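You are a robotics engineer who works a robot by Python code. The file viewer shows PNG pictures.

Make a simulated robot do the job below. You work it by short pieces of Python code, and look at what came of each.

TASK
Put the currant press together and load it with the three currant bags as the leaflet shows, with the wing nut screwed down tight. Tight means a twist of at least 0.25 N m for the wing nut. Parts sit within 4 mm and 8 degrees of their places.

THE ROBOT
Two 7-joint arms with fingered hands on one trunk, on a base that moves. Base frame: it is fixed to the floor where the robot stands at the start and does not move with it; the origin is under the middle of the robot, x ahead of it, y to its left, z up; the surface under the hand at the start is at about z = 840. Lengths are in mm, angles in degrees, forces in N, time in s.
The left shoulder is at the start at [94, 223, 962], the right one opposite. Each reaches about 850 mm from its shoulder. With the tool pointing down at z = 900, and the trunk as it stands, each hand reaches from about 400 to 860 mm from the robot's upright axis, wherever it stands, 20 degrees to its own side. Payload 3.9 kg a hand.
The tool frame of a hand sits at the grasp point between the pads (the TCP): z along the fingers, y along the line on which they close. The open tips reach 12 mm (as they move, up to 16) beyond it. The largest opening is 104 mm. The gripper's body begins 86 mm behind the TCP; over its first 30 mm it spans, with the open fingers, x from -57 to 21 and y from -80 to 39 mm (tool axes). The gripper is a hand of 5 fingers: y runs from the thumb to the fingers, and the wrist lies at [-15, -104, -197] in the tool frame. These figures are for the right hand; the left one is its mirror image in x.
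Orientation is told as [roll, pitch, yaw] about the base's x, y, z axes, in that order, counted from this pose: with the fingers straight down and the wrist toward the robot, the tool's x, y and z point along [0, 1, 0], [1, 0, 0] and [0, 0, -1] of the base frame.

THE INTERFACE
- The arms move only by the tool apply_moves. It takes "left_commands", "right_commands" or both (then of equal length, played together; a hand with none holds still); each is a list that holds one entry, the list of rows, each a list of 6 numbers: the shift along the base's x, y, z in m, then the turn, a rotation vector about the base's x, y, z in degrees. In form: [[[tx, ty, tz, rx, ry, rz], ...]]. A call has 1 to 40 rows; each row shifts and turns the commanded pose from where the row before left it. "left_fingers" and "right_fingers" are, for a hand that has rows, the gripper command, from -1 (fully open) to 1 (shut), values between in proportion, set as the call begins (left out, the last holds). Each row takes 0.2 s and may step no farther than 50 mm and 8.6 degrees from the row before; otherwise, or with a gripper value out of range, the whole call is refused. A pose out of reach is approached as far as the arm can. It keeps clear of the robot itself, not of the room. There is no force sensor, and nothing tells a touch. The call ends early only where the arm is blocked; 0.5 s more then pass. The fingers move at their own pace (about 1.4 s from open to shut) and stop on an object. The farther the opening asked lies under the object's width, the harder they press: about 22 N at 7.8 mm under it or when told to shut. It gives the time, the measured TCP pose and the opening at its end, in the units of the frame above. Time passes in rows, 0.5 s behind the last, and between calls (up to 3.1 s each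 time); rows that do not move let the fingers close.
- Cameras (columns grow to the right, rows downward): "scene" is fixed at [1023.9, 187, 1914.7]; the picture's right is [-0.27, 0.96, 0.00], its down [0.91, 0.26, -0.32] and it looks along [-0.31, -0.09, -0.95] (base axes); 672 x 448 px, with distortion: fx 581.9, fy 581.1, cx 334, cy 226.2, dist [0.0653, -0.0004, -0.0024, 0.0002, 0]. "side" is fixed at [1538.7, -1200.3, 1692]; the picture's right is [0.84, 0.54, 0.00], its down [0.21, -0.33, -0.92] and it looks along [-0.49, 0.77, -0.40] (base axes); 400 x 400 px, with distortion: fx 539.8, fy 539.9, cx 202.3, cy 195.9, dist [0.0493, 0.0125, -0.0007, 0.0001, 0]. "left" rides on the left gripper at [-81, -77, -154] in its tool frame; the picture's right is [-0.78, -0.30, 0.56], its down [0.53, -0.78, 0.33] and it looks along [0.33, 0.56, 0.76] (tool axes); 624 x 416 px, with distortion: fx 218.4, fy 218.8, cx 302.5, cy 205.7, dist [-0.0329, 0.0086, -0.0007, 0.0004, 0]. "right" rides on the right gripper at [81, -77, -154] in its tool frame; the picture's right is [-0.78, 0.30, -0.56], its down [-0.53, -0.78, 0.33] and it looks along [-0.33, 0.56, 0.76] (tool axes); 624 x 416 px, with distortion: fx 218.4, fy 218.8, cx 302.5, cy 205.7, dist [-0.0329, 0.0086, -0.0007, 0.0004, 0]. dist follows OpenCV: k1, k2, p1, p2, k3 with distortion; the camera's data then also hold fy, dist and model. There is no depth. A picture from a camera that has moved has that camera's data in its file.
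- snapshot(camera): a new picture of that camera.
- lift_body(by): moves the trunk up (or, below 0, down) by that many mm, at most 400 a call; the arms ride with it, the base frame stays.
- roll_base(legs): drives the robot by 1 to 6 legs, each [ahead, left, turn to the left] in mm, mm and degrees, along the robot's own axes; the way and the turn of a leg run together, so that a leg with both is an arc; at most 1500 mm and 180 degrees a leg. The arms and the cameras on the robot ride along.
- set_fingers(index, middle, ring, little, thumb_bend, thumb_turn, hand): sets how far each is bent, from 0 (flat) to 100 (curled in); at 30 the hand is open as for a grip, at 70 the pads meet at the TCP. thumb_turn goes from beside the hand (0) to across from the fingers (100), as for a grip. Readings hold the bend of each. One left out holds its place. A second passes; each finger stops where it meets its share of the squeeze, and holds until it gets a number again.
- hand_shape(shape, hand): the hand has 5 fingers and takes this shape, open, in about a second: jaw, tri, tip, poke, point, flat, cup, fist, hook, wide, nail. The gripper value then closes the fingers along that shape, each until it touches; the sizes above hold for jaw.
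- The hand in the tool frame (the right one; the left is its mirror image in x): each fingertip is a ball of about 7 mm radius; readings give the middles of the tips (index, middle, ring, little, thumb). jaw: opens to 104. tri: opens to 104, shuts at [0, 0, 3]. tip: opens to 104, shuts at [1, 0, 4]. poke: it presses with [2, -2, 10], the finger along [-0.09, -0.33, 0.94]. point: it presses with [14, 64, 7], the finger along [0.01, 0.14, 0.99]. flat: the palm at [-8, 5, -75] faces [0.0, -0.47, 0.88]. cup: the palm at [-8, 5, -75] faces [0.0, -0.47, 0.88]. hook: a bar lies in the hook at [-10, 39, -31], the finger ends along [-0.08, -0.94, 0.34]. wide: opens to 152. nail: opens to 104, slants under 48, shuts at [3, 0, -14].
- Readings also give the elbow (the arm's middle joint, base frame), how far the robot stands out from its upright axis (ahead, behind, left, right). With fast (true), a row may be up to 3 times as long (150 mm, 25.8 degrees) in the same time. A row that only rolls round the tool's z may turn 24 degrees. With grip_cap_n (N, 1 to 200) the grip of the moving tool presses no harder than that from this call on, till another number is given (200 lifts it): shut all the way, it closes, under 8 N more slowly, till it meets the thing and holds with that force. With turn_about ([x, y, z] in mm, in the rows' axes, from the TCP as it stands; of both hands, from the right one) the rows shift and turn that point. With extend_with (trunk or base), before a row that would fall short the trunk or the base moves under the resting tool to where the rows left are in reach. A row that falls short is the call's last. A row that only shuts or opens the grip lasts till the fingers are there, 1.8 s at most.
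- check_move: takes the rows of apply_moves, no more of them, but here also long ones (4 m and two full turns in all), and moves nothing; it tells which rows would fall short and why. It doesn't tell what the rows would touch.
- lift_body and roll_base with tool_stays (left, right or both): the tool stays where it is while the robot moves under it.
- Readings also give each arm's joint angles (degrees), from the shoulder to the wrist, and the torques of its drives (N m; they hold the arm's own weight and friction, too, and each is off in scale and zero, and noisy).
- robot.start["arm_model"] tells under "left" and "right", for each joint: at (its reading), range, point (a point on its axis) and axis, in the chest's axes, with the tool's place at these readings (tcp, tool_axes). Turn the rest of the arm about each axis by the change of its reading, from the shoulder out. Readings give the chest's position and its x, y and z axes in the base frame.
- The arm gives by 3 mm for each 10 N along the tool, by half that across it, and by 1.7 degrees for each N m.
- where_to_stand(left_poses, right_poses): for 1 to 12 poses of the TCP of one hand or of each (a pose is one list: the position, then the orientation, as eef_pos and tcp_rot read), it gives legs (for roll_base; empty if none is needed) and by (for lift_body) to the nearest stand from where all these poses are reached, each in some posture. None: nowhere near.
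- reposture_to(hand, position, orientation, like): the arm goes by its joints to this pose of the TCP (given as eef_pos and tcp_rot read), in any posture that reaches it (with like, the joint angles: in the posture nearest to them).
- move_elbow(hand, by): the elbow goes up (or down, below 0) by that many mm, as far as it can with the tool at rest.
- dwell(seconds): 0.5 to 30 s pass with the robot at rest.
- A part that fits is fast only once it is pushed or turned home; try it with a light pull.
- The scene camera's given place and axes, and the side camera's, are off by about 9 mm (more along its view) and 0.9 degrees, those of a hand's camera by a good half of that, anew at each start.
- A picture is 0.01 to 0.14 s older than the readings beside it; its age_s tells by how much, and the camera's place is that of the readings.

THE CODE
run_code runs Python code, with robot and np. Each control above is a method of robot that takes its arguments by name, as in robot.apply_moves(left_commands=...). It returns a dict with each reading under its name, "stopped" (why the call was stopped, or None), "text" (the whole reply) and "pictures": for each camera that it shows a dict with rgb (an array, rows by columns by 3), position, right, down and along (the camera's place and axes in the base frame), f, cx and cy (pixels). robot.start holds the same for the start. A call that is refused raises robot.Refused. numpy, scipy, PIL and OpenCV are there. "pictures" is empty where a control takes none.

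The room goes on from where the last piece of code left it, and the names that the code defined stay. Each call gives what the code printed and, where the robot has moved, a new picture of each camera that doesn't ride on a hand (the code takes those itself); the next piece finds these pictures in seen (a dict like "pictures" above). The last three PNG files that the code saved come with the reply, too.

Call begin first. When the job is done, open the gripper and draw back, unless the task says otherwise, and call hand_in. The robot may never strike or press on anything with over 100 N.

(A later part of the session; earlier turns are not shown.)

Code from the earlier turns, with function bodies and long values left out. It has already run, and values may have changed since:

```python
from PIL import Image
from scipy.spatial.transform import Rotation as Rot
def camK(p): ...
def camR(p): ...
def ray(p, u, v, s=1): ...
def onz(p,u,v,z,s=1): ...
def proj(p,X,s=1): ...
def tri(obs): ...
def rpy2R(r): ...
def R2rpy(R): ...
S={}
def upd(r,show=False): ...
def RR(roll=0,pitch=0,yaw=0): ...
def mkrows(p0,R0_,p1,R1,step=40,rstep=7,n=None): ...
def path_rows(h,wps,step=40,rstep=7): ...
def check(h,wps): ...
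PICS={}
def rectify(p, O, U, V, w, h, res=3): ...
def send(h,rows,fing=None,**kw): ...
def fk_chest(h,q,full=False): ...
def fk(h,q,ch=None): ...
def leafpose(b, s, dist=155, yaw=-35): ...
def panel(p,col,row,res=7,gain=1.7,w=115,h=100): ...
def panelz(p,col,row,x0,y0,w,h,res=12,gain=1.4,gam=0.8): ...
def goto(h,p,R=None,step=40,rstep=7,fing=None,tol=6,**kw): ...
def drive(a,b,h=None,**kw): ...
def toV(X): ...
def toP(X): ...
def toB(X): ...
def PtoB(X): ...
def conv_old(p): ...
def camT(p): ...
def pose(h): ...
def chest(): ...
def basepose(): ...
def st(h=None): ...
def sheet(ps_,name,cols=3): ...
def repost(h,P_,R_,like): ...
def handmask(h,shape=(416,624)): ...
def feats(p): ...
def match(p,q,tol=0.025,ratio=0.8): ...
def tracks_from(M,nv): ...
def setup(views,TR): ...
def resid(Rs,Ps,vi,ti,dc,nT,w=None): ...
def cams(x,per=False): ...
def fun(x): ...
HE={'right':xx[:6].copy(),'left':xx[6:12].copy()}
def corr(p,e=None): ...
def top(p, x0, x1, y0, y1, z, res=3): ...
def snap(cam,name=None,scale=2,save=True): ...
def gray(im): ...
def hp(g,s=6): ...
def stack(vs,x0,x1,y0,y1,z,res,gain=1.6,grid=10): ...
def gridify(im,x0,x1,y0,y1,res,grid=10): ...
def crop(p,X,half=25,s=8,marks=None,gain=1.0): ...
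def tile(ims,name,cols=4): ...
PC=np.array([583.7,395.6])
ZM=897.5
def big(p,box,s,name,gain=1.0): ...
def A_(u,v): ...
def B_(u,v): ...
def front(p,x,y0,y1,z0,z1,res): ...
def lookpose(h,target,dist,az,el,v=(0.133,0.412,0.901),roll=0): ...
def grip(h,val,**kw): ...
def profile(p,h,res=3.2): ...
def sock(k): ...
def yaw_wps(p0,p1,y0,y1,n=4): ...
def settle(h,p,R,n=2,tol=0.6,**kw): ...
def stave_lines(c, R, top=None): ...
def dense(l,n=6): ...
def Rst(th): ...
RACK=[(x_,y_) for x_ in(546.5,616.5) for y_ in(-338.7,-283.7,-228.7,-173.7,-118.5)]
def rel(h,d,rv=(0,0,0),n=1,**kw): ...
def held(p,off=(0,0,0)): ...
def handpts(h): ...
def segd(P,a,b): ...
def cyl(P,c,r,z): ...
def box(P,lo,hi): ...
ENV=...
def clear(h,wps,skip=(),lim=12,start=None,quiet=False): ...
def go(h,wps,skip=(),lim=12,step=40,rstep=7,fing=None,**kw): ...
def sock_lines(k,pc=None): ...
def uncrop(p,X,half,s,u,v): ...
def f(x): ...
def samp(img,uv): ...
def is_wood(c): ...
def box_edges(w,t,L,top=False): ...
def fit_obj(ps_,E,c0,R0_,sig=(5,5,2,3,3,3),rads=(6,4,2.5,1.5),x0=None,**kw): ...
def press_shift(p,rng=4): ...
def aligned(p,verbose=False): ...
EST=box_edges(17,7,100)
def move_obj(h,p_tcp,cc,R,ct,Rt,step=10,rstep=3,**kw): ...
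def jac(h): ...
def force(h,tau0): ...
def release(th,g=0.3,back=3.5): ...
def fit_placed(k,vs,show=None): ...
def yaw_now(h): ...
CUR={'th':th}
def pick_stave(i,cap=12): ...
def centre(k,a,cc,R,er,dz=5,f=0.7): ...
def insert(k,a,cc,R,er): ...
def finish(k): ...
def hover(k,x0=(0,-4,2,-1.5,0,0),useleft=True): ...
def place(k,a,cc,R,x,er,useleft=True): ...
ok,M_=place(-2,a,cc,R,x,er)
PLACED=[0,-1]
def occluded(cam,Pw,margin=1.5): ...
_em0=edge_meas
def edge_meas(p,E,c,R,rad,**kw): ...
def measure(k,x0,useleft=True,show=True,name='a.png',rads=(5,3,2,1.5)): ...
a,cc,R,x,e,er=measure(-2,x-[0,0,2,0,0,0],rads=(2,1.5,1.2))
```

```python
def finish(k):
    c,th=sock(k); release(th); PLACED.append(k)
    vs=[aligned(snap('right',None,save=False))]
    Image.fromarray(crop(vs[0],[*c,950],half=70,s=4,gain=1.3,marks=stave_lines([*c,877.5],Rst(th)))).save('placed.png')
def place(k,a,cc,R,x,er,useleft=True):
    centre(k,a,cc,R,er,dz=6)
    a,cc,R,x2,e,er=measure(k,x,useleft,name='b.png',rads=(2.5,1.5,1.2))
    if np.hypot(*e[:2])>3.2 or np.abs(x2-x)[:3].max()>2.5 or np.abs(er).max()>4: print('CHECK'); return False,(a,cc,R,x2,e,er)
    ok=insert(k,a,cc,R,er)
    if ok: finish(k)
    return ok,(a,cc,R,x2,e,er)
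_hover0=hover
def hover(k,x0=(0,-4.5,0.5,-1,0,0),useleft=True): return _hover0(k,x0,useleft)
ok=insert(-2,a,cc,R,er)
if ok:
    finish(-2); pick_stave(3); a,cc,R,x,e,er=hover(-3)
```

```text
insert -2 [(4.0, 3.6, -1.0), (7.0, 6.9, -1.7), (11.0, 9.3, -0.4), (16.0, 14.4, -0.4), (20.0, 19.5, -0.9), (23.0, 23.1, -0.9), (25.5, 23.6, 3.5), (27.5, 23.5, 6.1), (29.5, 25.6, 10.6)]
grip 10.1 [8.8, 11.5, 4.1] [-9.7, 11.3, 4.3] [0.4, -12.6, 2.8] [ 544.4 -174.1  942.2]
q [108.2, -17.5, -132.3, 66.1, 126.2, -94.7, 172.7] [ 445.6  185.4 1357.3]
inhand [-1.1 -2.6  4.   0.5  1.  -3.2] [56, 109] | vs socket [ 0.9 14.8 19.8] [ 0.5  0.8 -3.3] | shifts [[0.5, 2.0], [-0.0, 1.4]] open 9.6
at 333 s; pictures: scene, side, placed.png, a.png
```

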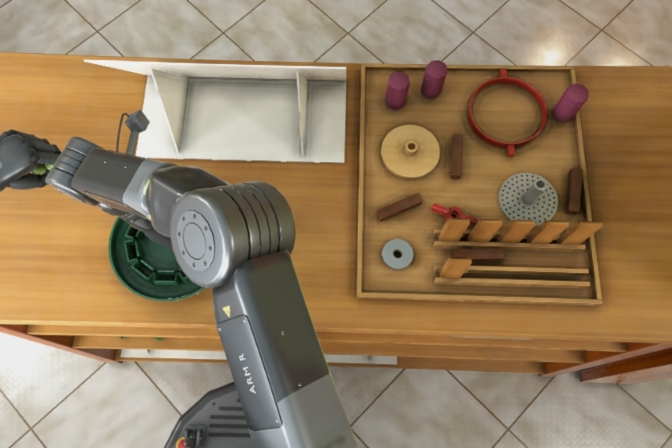

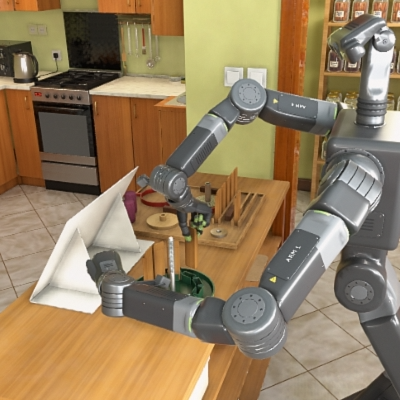

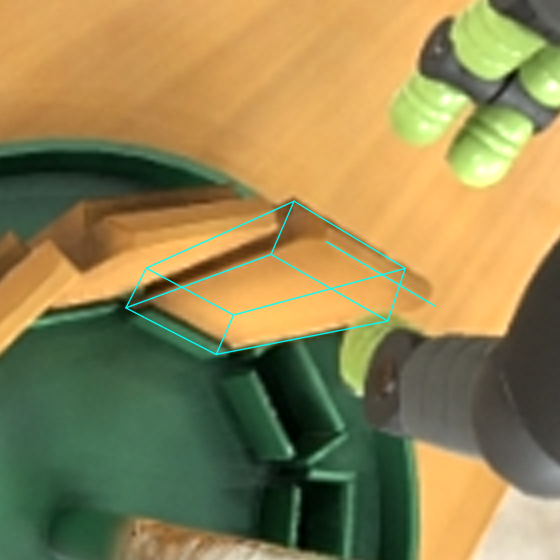

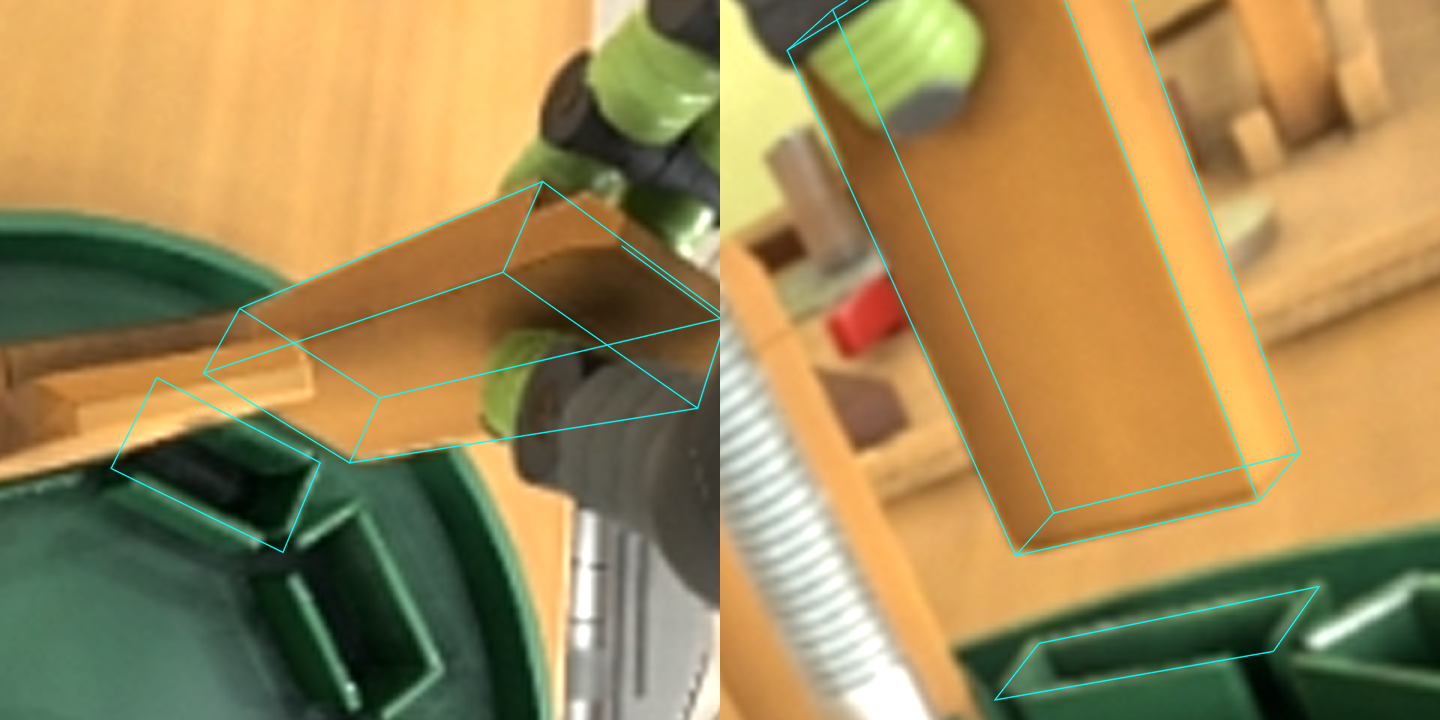

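```python
ok,M_=place(-3,a,cc,R,x,er)
if ok:
    pick_stave(4); a,cc,R,x,e,er=hover(6)
```

```text
inhand [-0.4 -2.   5.1  0.2  1.  -3.3] [36, 102] | vs socket [-1.8  1.5  6.2] [-0.   0.5 -1.1] | shifts [[-0.2, 2.0], [0.0, 1.6]] open 9.6
insert -3 [(4.0, 1.8, -0.3), (7.0, 4.2, 4.3), (11.0, 10.9, 0.2), (16.0, 15.0, -0.3), (20.0, 19.7, 0.1), (23.0, 21.7, 0.3), (25.5, 22.4, 4.1), (27.5, 23.4, 8.7)]
grip 7.4 [8.4, 8.7, 5.0] [-8.8, 10.5, 3.9] [-0.1, -14.5, 2.7] [ 546.1 -119.5  945.7]
q [87.7, -8.6, -99.0, 61.5, 112.9, -111.7, -144.6] [ 468.8  140.2 1255.2]
inhand [ 3.5 -5.2  0.6  0.1 -0.9  3. ] [45, 82] | vs socket [ 0.9 11.4 17. ] [-0.1 -1.1  3. ] | shifts [[0.3, 2.1], [-0.0, 1.4]] open 6.4
at 367 s; pictures: scene, side, b.png, placed.png, a.png
```

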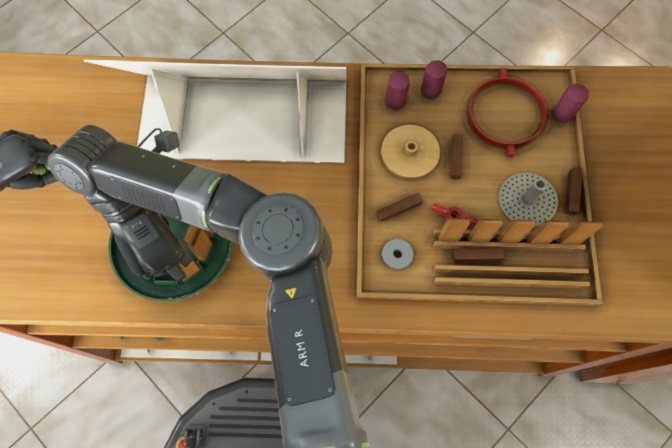

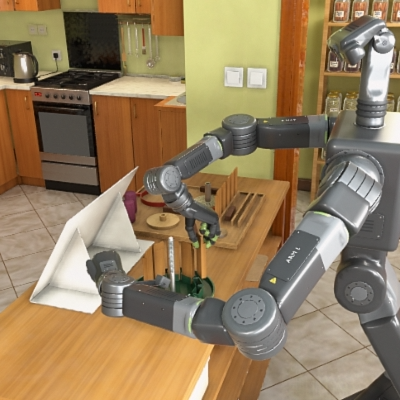

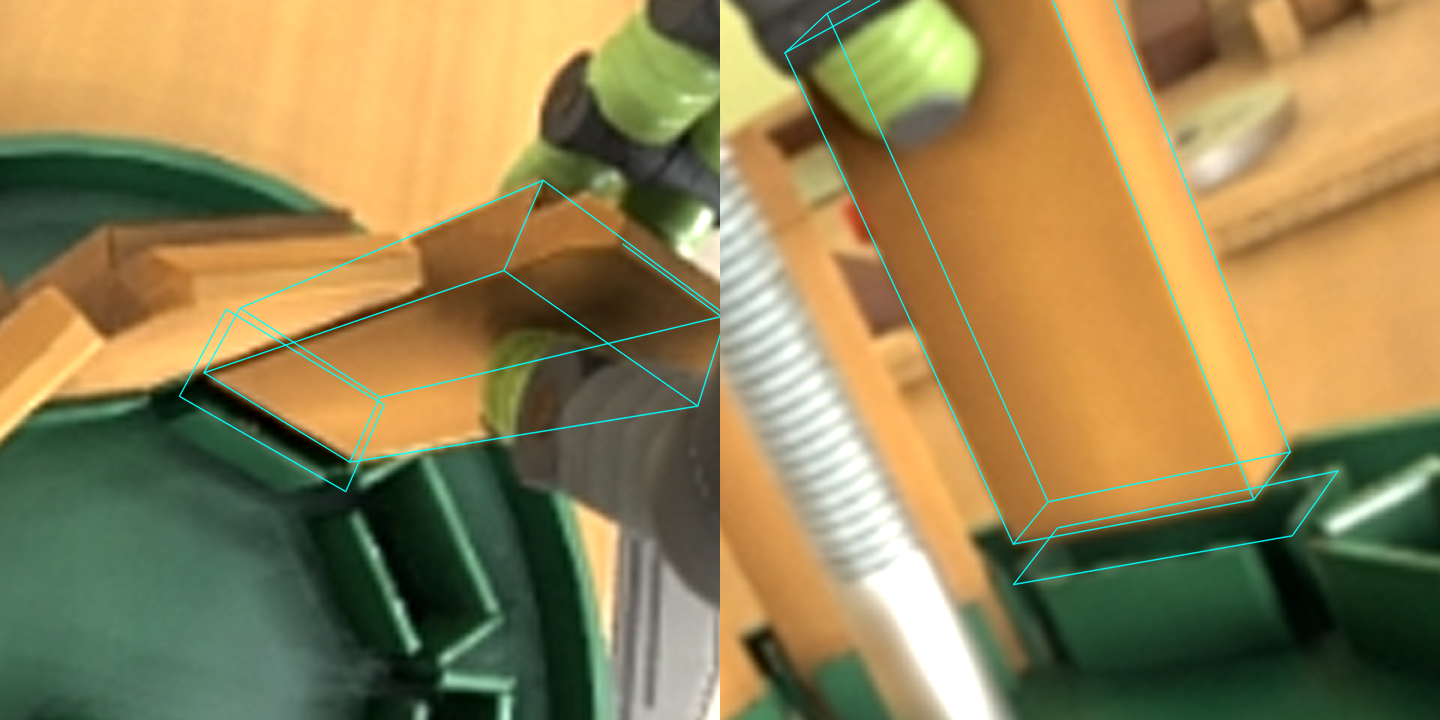

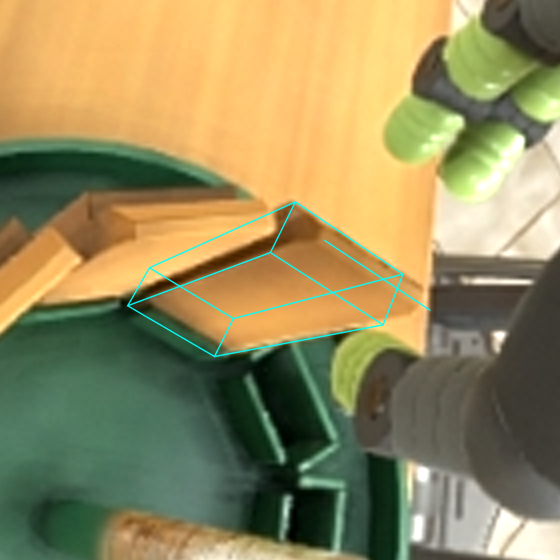

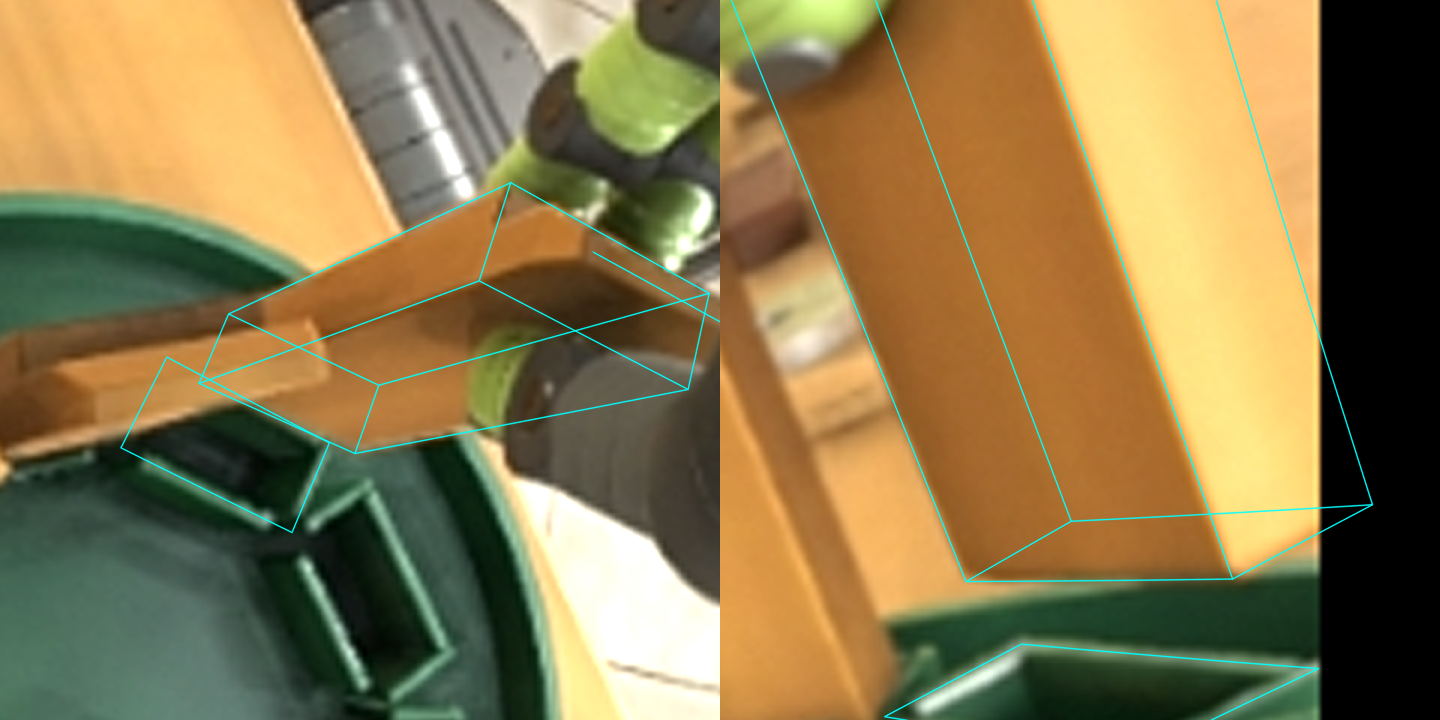

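```python
ENV['basket']=lambda P:cyl(P,PC,79,1004)
def pick_stave(i,cap=12):
    x_,y_=RACK[i]; p=pose('right')[0]; y0=CUR['th']
    wps=[([p[0],p[1],1130],RR(0,0,y0))]+yaw_wps([p[0],p[1],1130],[x_,y_,1060],y0,0,n=max(1,int(np.ceil(abs(y0)/60))))
    go('right',wps,fing=0.45,skip=('spindle','basket'))
    CUR['th']=0
    goto('right',[x_-0.5,y_,1000],RR(),step=30)
    goto('right',[x_-0.5,y_,945],RR(),step=15)
    grip('right',1.0,grip_cap_n=cap); print('grip',S['right_opening'],S['right_fingertips'][0],S['right_fingertips'][1],S['right_fingertips'][4],pose('right')[0])
    assert 2<S['right_opening']<16
    send('right',[[0,0,0.008,0,0,0]]*4+[[0,0,0.03,0,0,0]]*4)
ok,M_=place(6,a,cc,R,x,er)
if ok:
    pick_stave(5)
    Pl,Rl=lookpose('left',[520,410,940],330,-98,25); print(Pl,R2rpy(Rl))
    go('left',[(Pl,Rl)])
    a,cc,R,x,e,er=hover(5)
```

```text
inhand [ 1.6 -5.5  1.3  0.4 -0.6  3.3] [59, 105] | vs socket [-0.9  0.3  6.9] [0.  0.2 1.1] | shifts [[1.5, 1.4], [-0.0, 1.6]] open 6.4
insert 6 [(4.0, 2.4, 0.1), (7.0, 6.2, 0.5), (11.0, 9.4, 0.8), (16.0, 14.6, 0.9), (20.0, 19.8, 0.0), (23.0, 21.0, 1.6), (25.5, 21.3, 6.6), (27.5, 23.7, 10.0)]
grip 7.7 [9.4, 12.1, 4.1] [-9.7, 13.1, 3.9] [0.6, -11.9, 2.9] [ 615.3 -339.6  945.6]
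[ 643.8  548.6 1011.5] [  0.  -40.2 -89.6]
q [83.9, -8.2, -95.0, 58.9, 120.8, -98.2, -113.0] [ 468.6  138.2 1245. ]
inhand [ 2.2 -2.3  0.8 -1.2 -0.6  2.2] [50, 98] | vs socket [ 1.1 14.9 16.5] [-1.1 -0.6  2.1] | shifts [[1.6, 1.3], [1.6, -1.7]] open 8.0
at 406 s; pictures: scene, side, b.png, placed.png, a.png
```

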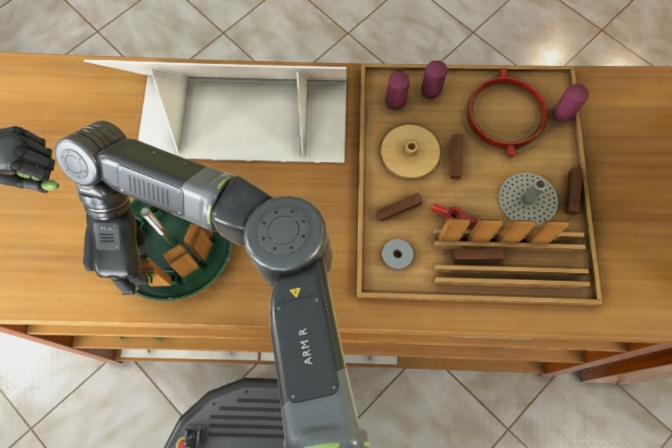

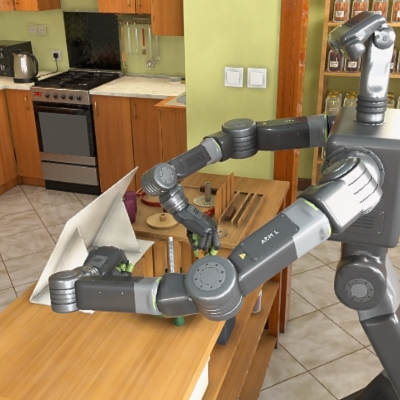

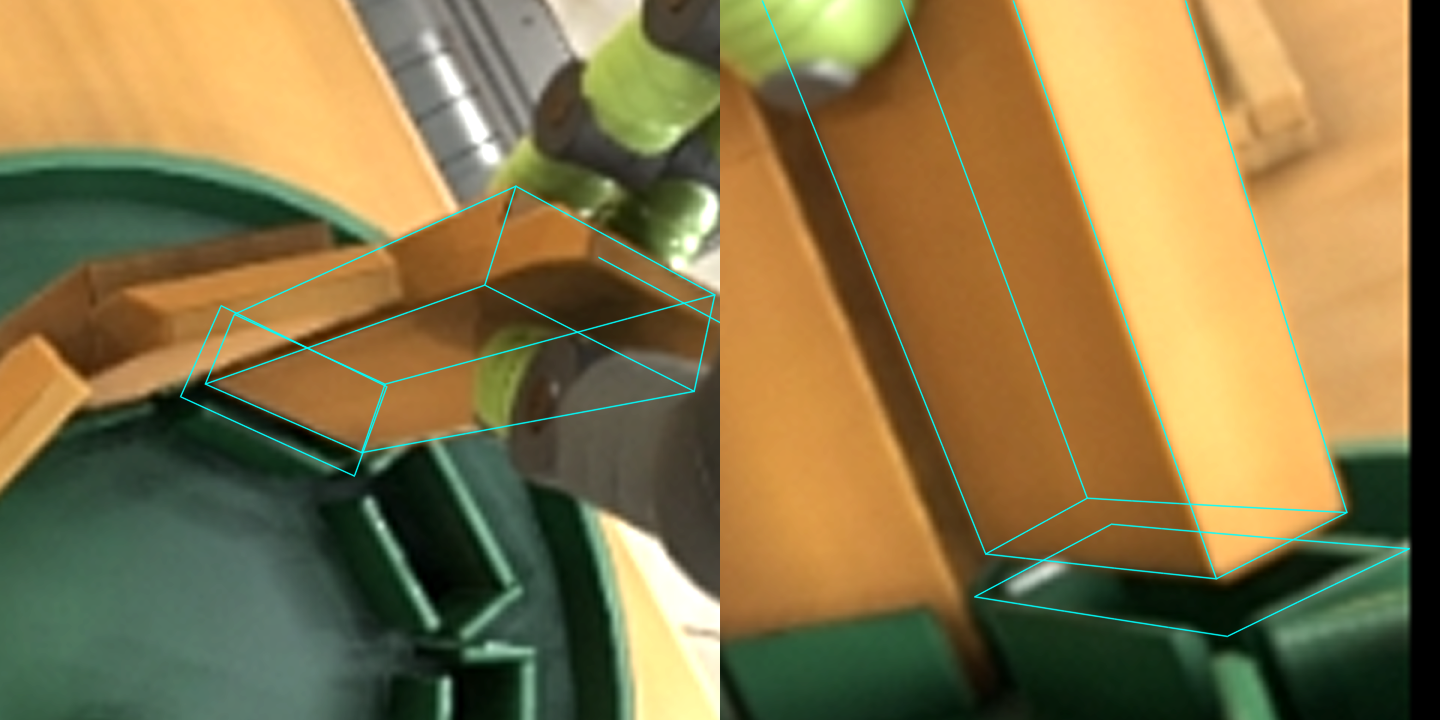

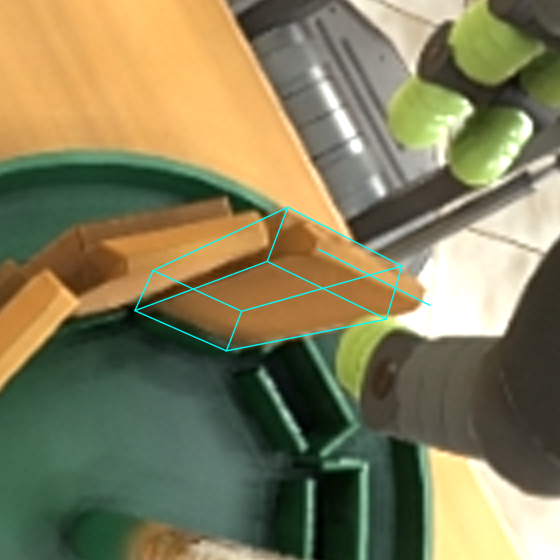

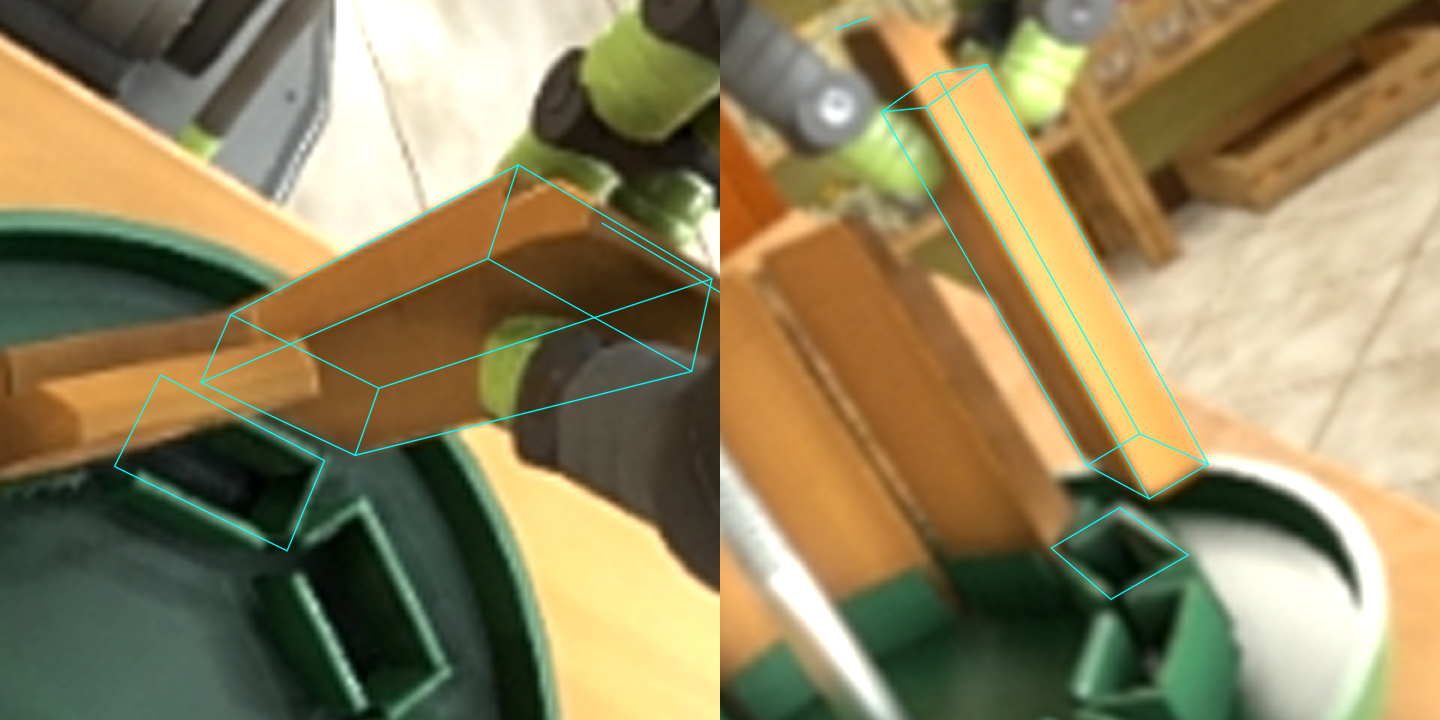

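```python
def place(k,a,cc,R,x,er,useleft=True):
    centre(k,a,cc,R,er,dz=6)
    a,cc,R,x2,e,er=measure(k,x,useleft,show=False,rads=(2.5,1.5,1.2))
    if np.hypot(*e[:2])>3.2 or np.abs(x2-x)[:3].max()>2.5 or np.abs(er).max()>4:
        print('CHECK'); measure(k,x,useleft,name='b.png',rads=(2.5,1.5,1.2)); return False,(a,cc,R,x2,e,er)
    ok=insert(k,a,cc,R,er)
    if ok: finish(k)
    return ok,(a,cc,R,x2,e,er)
ok,M_=place(5,a,cc,R,x,er)
if ok:
    pick_stave(6)
    a,cc,R,x,e,er=hover(4)
```

```text
inhand [ 4.2 -3.2  1.8 -1.2 -0.8  1.6] [61, 76] | vs socket [-0.9 -0.1  7. ] [-0.2 -0.2  0.4] | shifts [[1.7, 2.3], [1.3, -1.8]] open 8.0
insert 5 [(4.0, 4.7, 0.9), (7.0, 8.1, 0.7), (11.0, 12.1, 0.8), (16.0, 16.6, 1.3), (20.0, 21.2, 1.6), (23.0, 23.9, 0.8), (25.5, 25.3, 4.4), (27.5, 25.7, 8.1)]
grip 9.9 [7.7, 10.7, 3.8] [-8.3, 11.2, 4.0] [-0.2, -12.8, 3.0] [ 616.8 -282.6  947.3]
q [82.2, -5.6, -91.0, 61.3, 120.1, -79.4, -82.9] [ 470.1  123.2 1233.2]
inhand [ 1.5 -1.1  1.3 -1.4  1.7 -1.8] [54, 90] | vs socket [-0.1 16.9 16.4] [-1.3  1.5 -1.5] | shifts [[1.7, 0.9], [1.6, -1.9]] open 7.8
at 439 s; pictures: scene, side, placed.png, a.png
```

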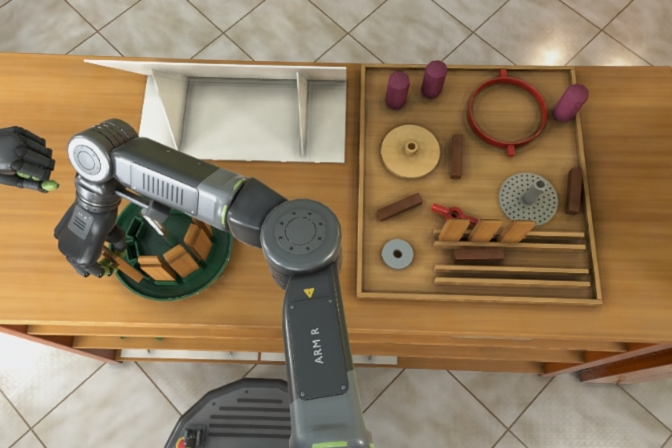

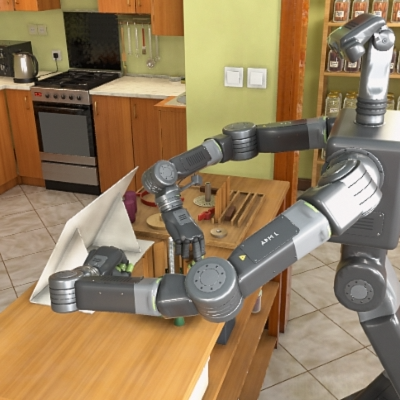

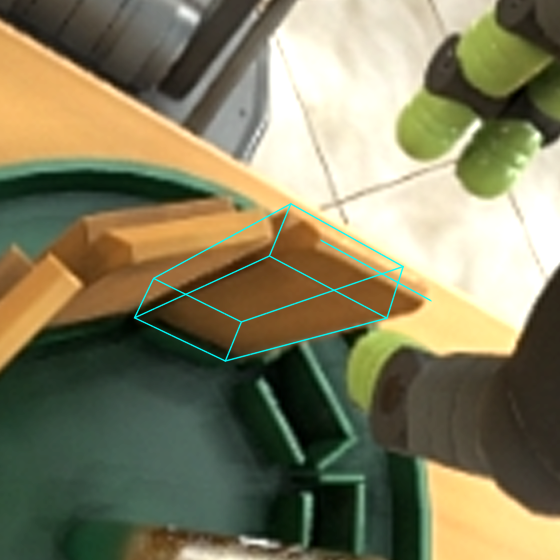

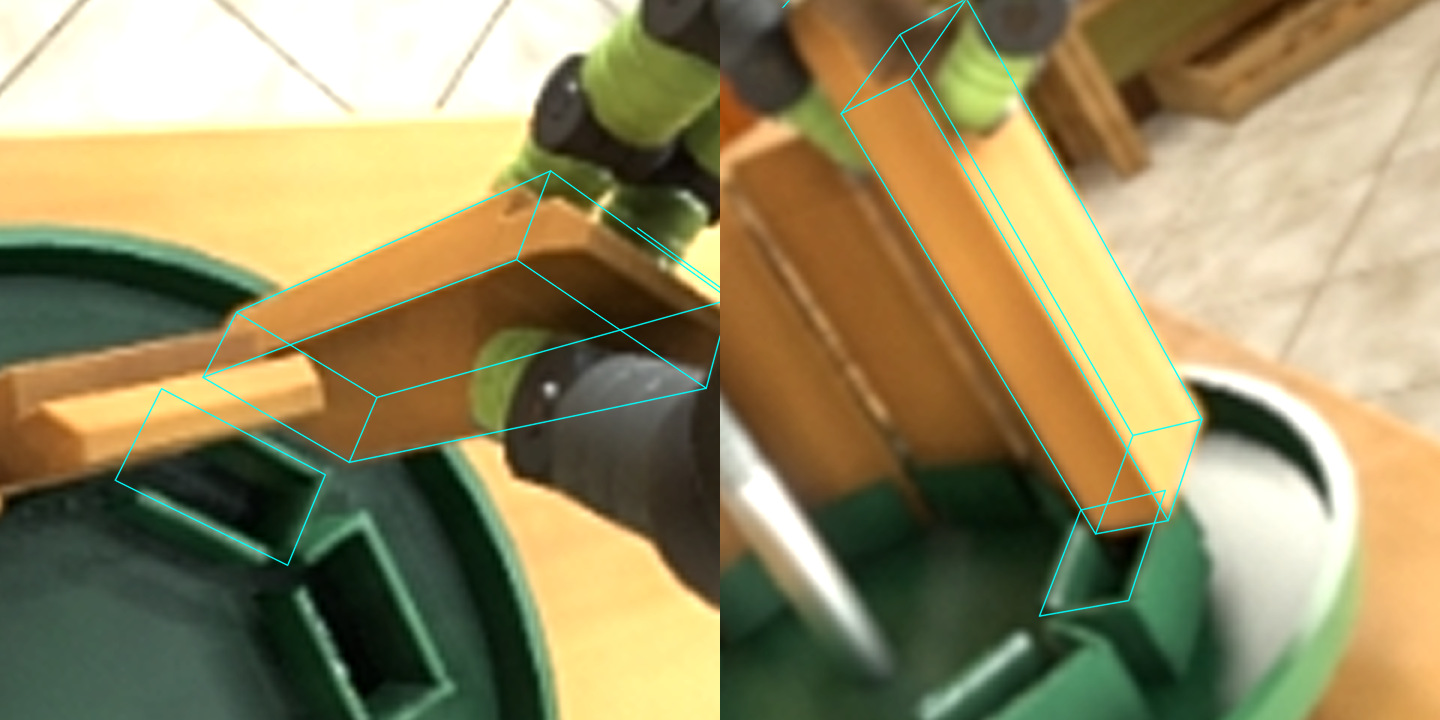

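```python
ok,M_=place(4,a,cc,R,x,er)
if ok:
    pick_stave(7)
    Pl,Rl=lookpose('left',[585,460,945],330,-62,25); print(Pl,R2rpy(Rl))
    go('left',[(Pl,Rl)])
    a,cc,R,x,e,er=hover(3)
```

```text
inhand [-0.5 -3.2  0.5 -1.5  1.7 -2. ] [57, 104] | vs socket [-3.2 -2.7  4.5] [-0.7  1.  -0.8] | shifts [[1.8, 1.2], [1.6, -1.7]] open 7.5
CHECK
inhand [-0.5 -3.2  0.4 -1.6  1.8 -2. ] [59, 104] | vs socket [-3.2 -2.7  4.4] [-0.8  1.1 -0.8] | shifts [[1.8, 1.2], [1.6, -1.8]] open 7.5
at 440 s; pictures: scene, side, b.png
```

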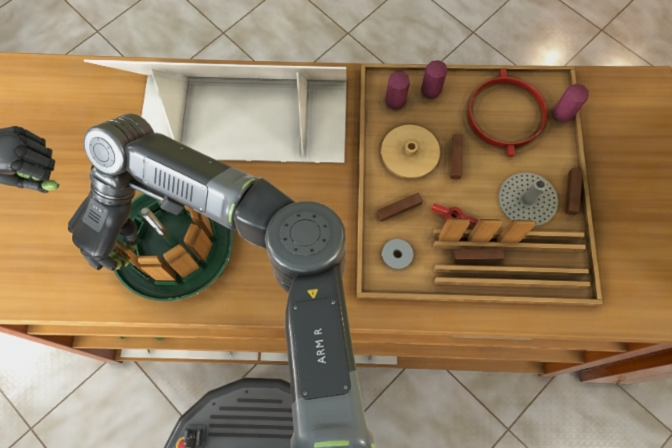

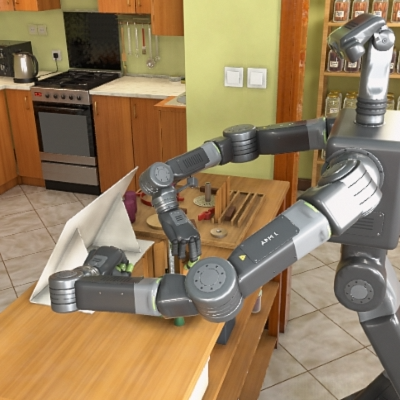

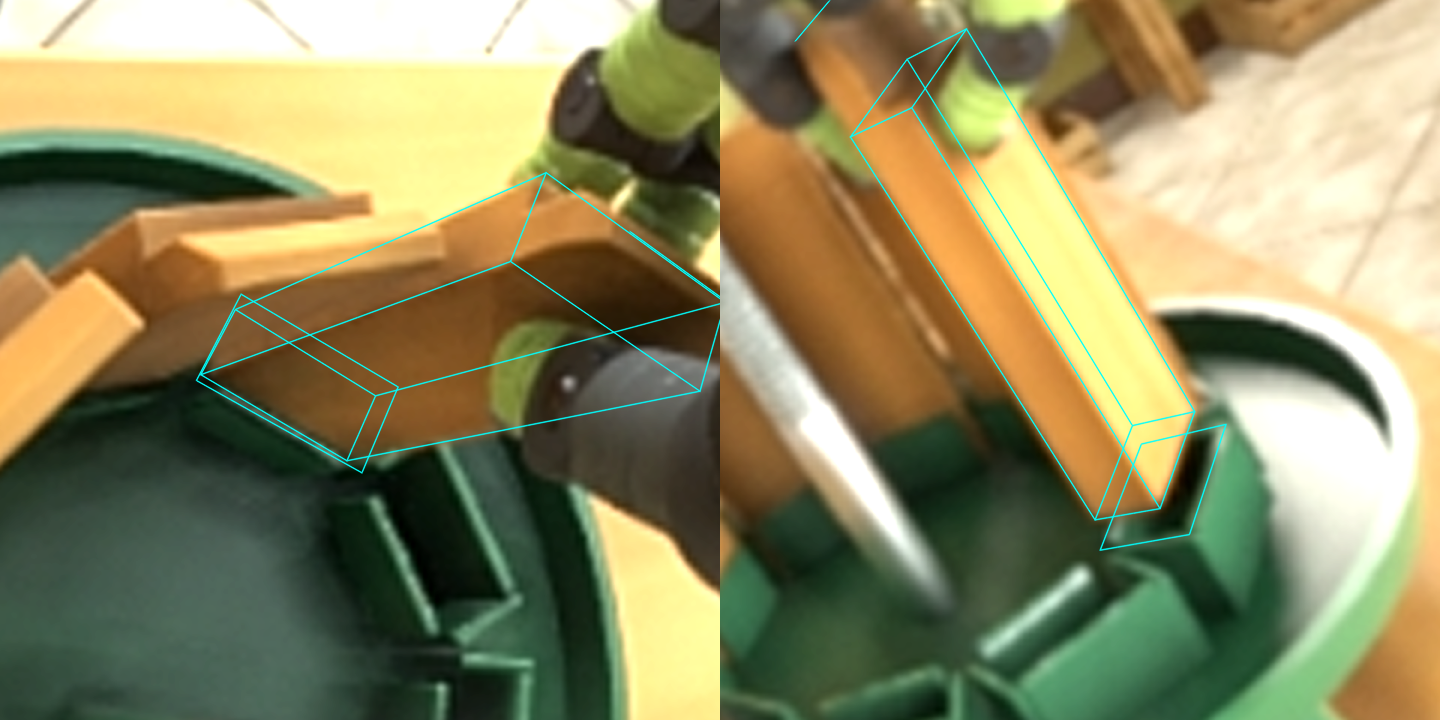

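```python
a,cc,R,x,e,er=M_
ok,M_=place(4,a,cc,R,x,er)
if ok:
    pick_stave(7)
    Pl,Rl=lookpose('left',[585,460,945],330,-62,25); print(Pl,R2rpy(Rl))
    go('left',[(Pl,Rl)])
    a,cc,R,x,e,er=hover(3)
```

```text
inhand [-1.6 -4.1  0.5 -1.9  2.4 -1.8] [65, 98] | vs socket [1.1 0.6 6.7] [-0.5  0.8 -0.1] | shifts [[1.2, -0.4], [1.5, -1.9]] open 7.5
insert 4 [(4.0, 4.9, 1.1), (7.0, 7.8, 1.5), (11.0, 10.3, 1.8), (16.0, 15.6, 0.6), (20.0, 20.1, 1.4), (23.0, 24.3, 1.6), (25.5, 24.2, 4.6), (27.5, 24.6, 7.6), (29.5, 25.1, 9.7)]
grip 6.9 [10.1, 10.4, 4.6] [-8.0, 11.1, 4.0] [0.2, -13.9, 2.6] [ 616.9 -227.4  945.8]
[ 603.7  644.9 1016.5] [  0.  -40.2 -53.6]
q [79.4, -2.2, -87.3, 66.1, 105.5, -61.1, -48.0] [ 471.3  104.4 1222.2]
inhand [ 2.5  0.   1.4 -0.   0.2  0.9] [54, 41] | vs socket [-0.6 15.2 17.5] [-0.  -0.1  0.7] | shifts [[2.2, 1.1], [0.5, -1.4]] open 5.9
at 476 s; pictures: scene, side, placed.png, a.png
```

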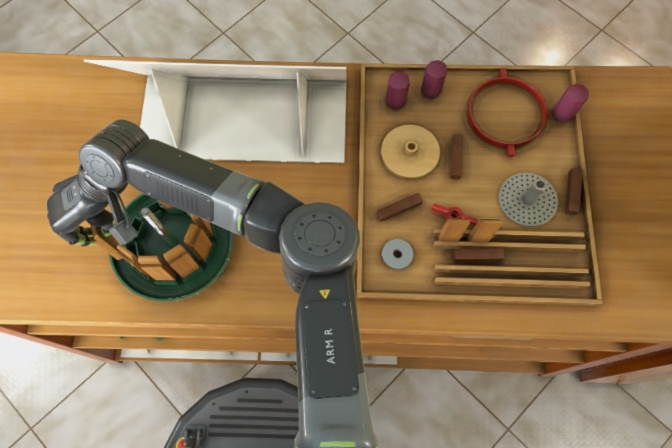

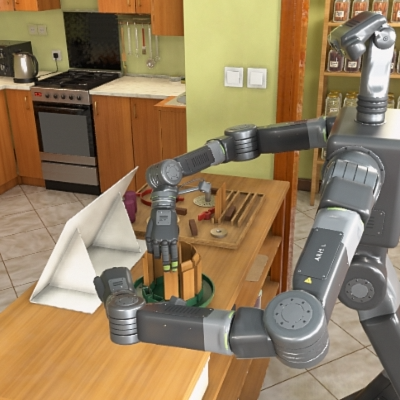

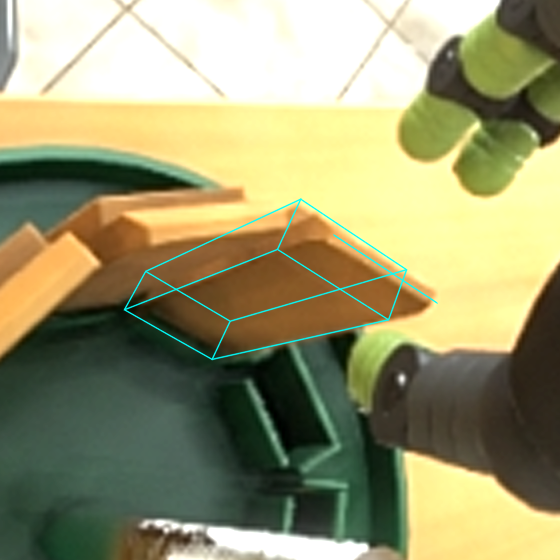

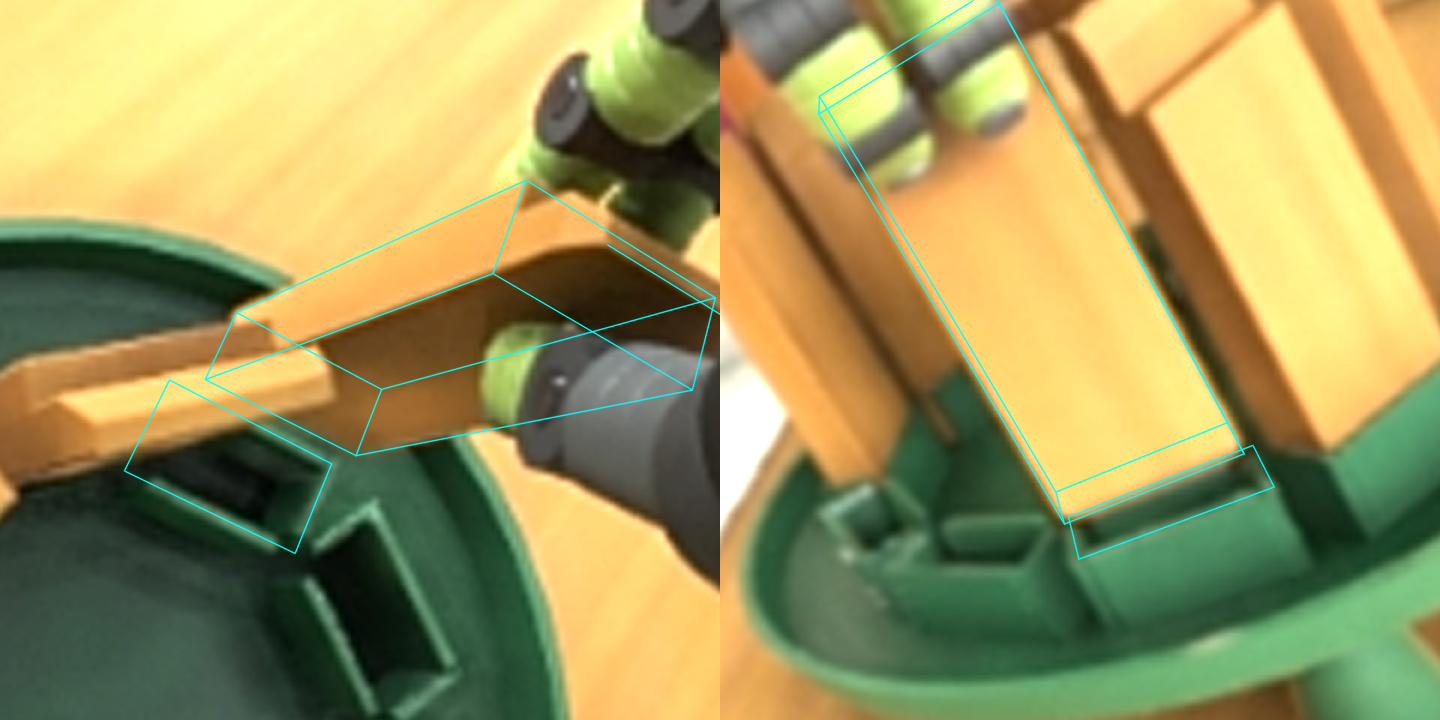

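```python
_snapA=snap
def snap(cam,name=None,scale=2,save=True):
    r=robot.snapshot(camera=cam); upd(r); p=camT(r["pictures"][cam]); p['cam']=cam
    if cam in('left','right'): p['tcp']=pose(cam); p['hand']=cam
    if cam in HE: p=corr(p)
    p['base']=basepose()
    if name: PICS[name]=p
    if save:
        im=Image.fromarray(p["rgb"]); im=im.resize((im.width*scale,im.height*scale),Image.LANCZOS); im.save((name or cam)+".png")
    return p
a,cc,R,x,e,er=measure(3,x,show=False)
ok,M_=place(3,a,cc,R,x,er)
if ok:
    pick_stave(8)
    a,cc,R,x,e,er=hover(2)
```

```text
inhand [ 2.4  0.   1.5 -0.1  0.2  1. ] [55, 41] | vs socket [-0.6 15.2 17.5] [-0.1 -0.1  0.8] | shifts [[2.2, 1.1], [0.6, -1.4]] open 5.9
inhand [ 1.4 -1.7  3.7  0.1  0.3  0.5] [57, 39] | vs socket [ 0.1 -1.4  7.1] [ 0.2  0.3 -0. ] | shifts [[1.6, 0.7], [-1.1, 0.1]] open 6.0
insert 3 [(4.0, 3.9, -0.1), (7.0, 6.0, 0.4), (11.0, 9.3, 1.0), (16.0, 15.1, 0.1), (20.0, 19.1, -0.1), (23.0, 22.1, 1.2), (25.5, 22.5, 5.9), (27.5, 22.3, 6.9), (29.5, 23.9, 11.3)]
grip 9.5 [8.0, 10.9, 4.2] [-9.3, 11.2, 4.3] [0.8, -13.3, 2.5] [ 615.7 -175.3  945.2]
q [80.5, 0.2, -87.5, 70.8, 82.5, -52.2, -3.5] [ 471.4   92.  1216.6]
inhand [-0.5 -3.1  4.5 -2.4 -0.  -0.5] [44, 105] | vs socket [-1.2 10.9 19.1] [-2.5  0.2 -0.3] | shifts [[0.6, 0.1], [-0.1, 0.2]] open 10.3
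at 511 s; pictures: scene, side, placed.png, a.png
```

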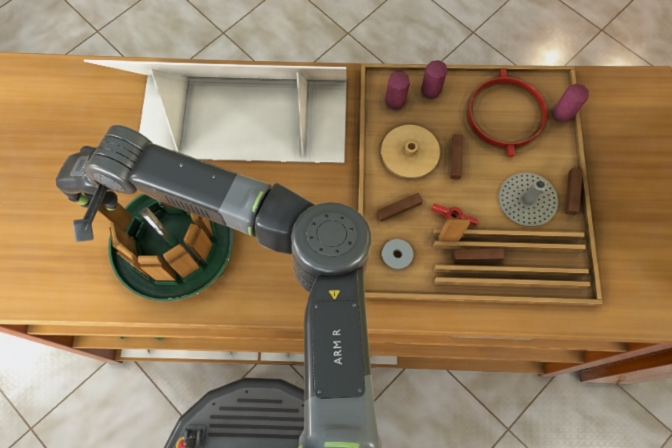

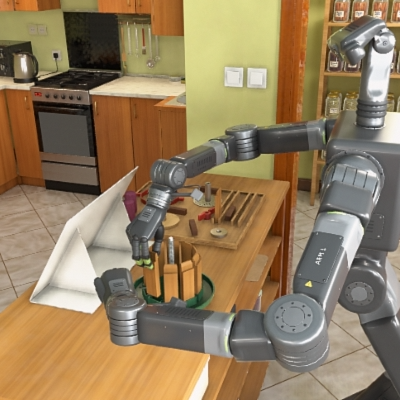

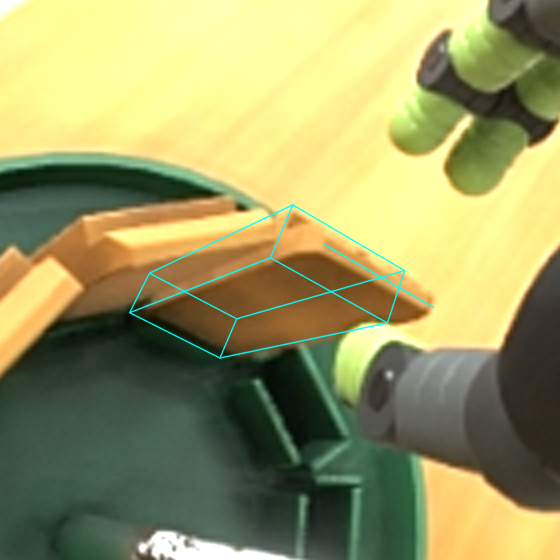

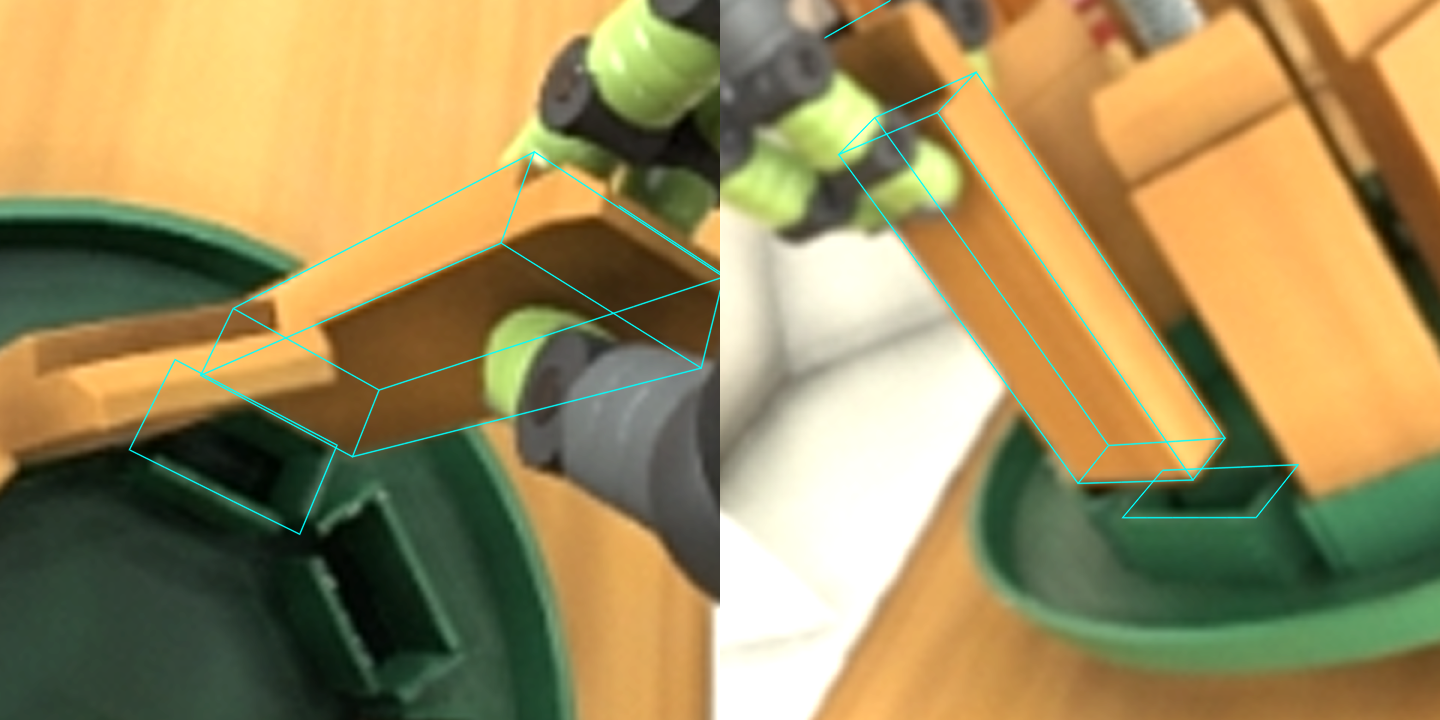

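```python
ok,M_=place(2,a,cc,R,x,er)
if ok:
    pick_stave(9)
    Pl,Rl=lookpose('left',[630,437,935],330,-88,30); print(Pl,R2rpy(Rl)); print(check('left',[(Pl,Rl)]).split('left fingertips')[0])
    go('left',[(Pl,Rl)])
    a,cc,R,x,e,er=hover(1)
```

```text
inhand [-0.7 -3.9  3.5 -0.5 -1.1  2.2] [54, 58] | vs socket [-1.8 -0.2  7.4] [ 1.1 -1.4  2.5] | shifts [[0.9, 0.4], [-0.9, 1.5]] open 10.3
insert 2 [(4.0, 3.8, -0.5), (7.0, 8.9, 1.0), (11.0, 11.7, 0.8), (16.0, 16.5, 1.4), (20.0, 21.1, 0.6), (23.0, 23.7, 1.1), (25.5, 24.1, 5.5), (27.5, 22.6, 7.6), (29.5, 24.5, 11.1)]
grip 9.1 [8.8, 10.8, 3.8] [-8.6, 11.7, 3.4] [-0.2, -13.2, 3.3] [ 613.3 -118.4  947.4]
[ 728.1  589.  1018.4] [ -0.  -35.1 -79.2]
left hand would fall short: row 1 (row 1: the arm is stretched; short by 6.0 mm and 1.0 degrees; the last pose is in reach with the trunk moved by -50.0 mm; with extend_with the robot looks for a place from which the rows are in reach)

q [79.4, 1.4, -87.5, 75.2, 54.8, -60.6, 43.3] [ 472.    83.3 1215.3]
inhand [ 5.5  0.8  2.  -0.6 -1.2  1.7] [49, 102] | vs socket [ 4.2 15.6 14.5] [-0.7 -1.1  1.6] | shifts [[0.9, -0.7], [-2.8, 1.7]] open 8.6
at 544 s; pictures: scene, side, placed.png, a.png
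```

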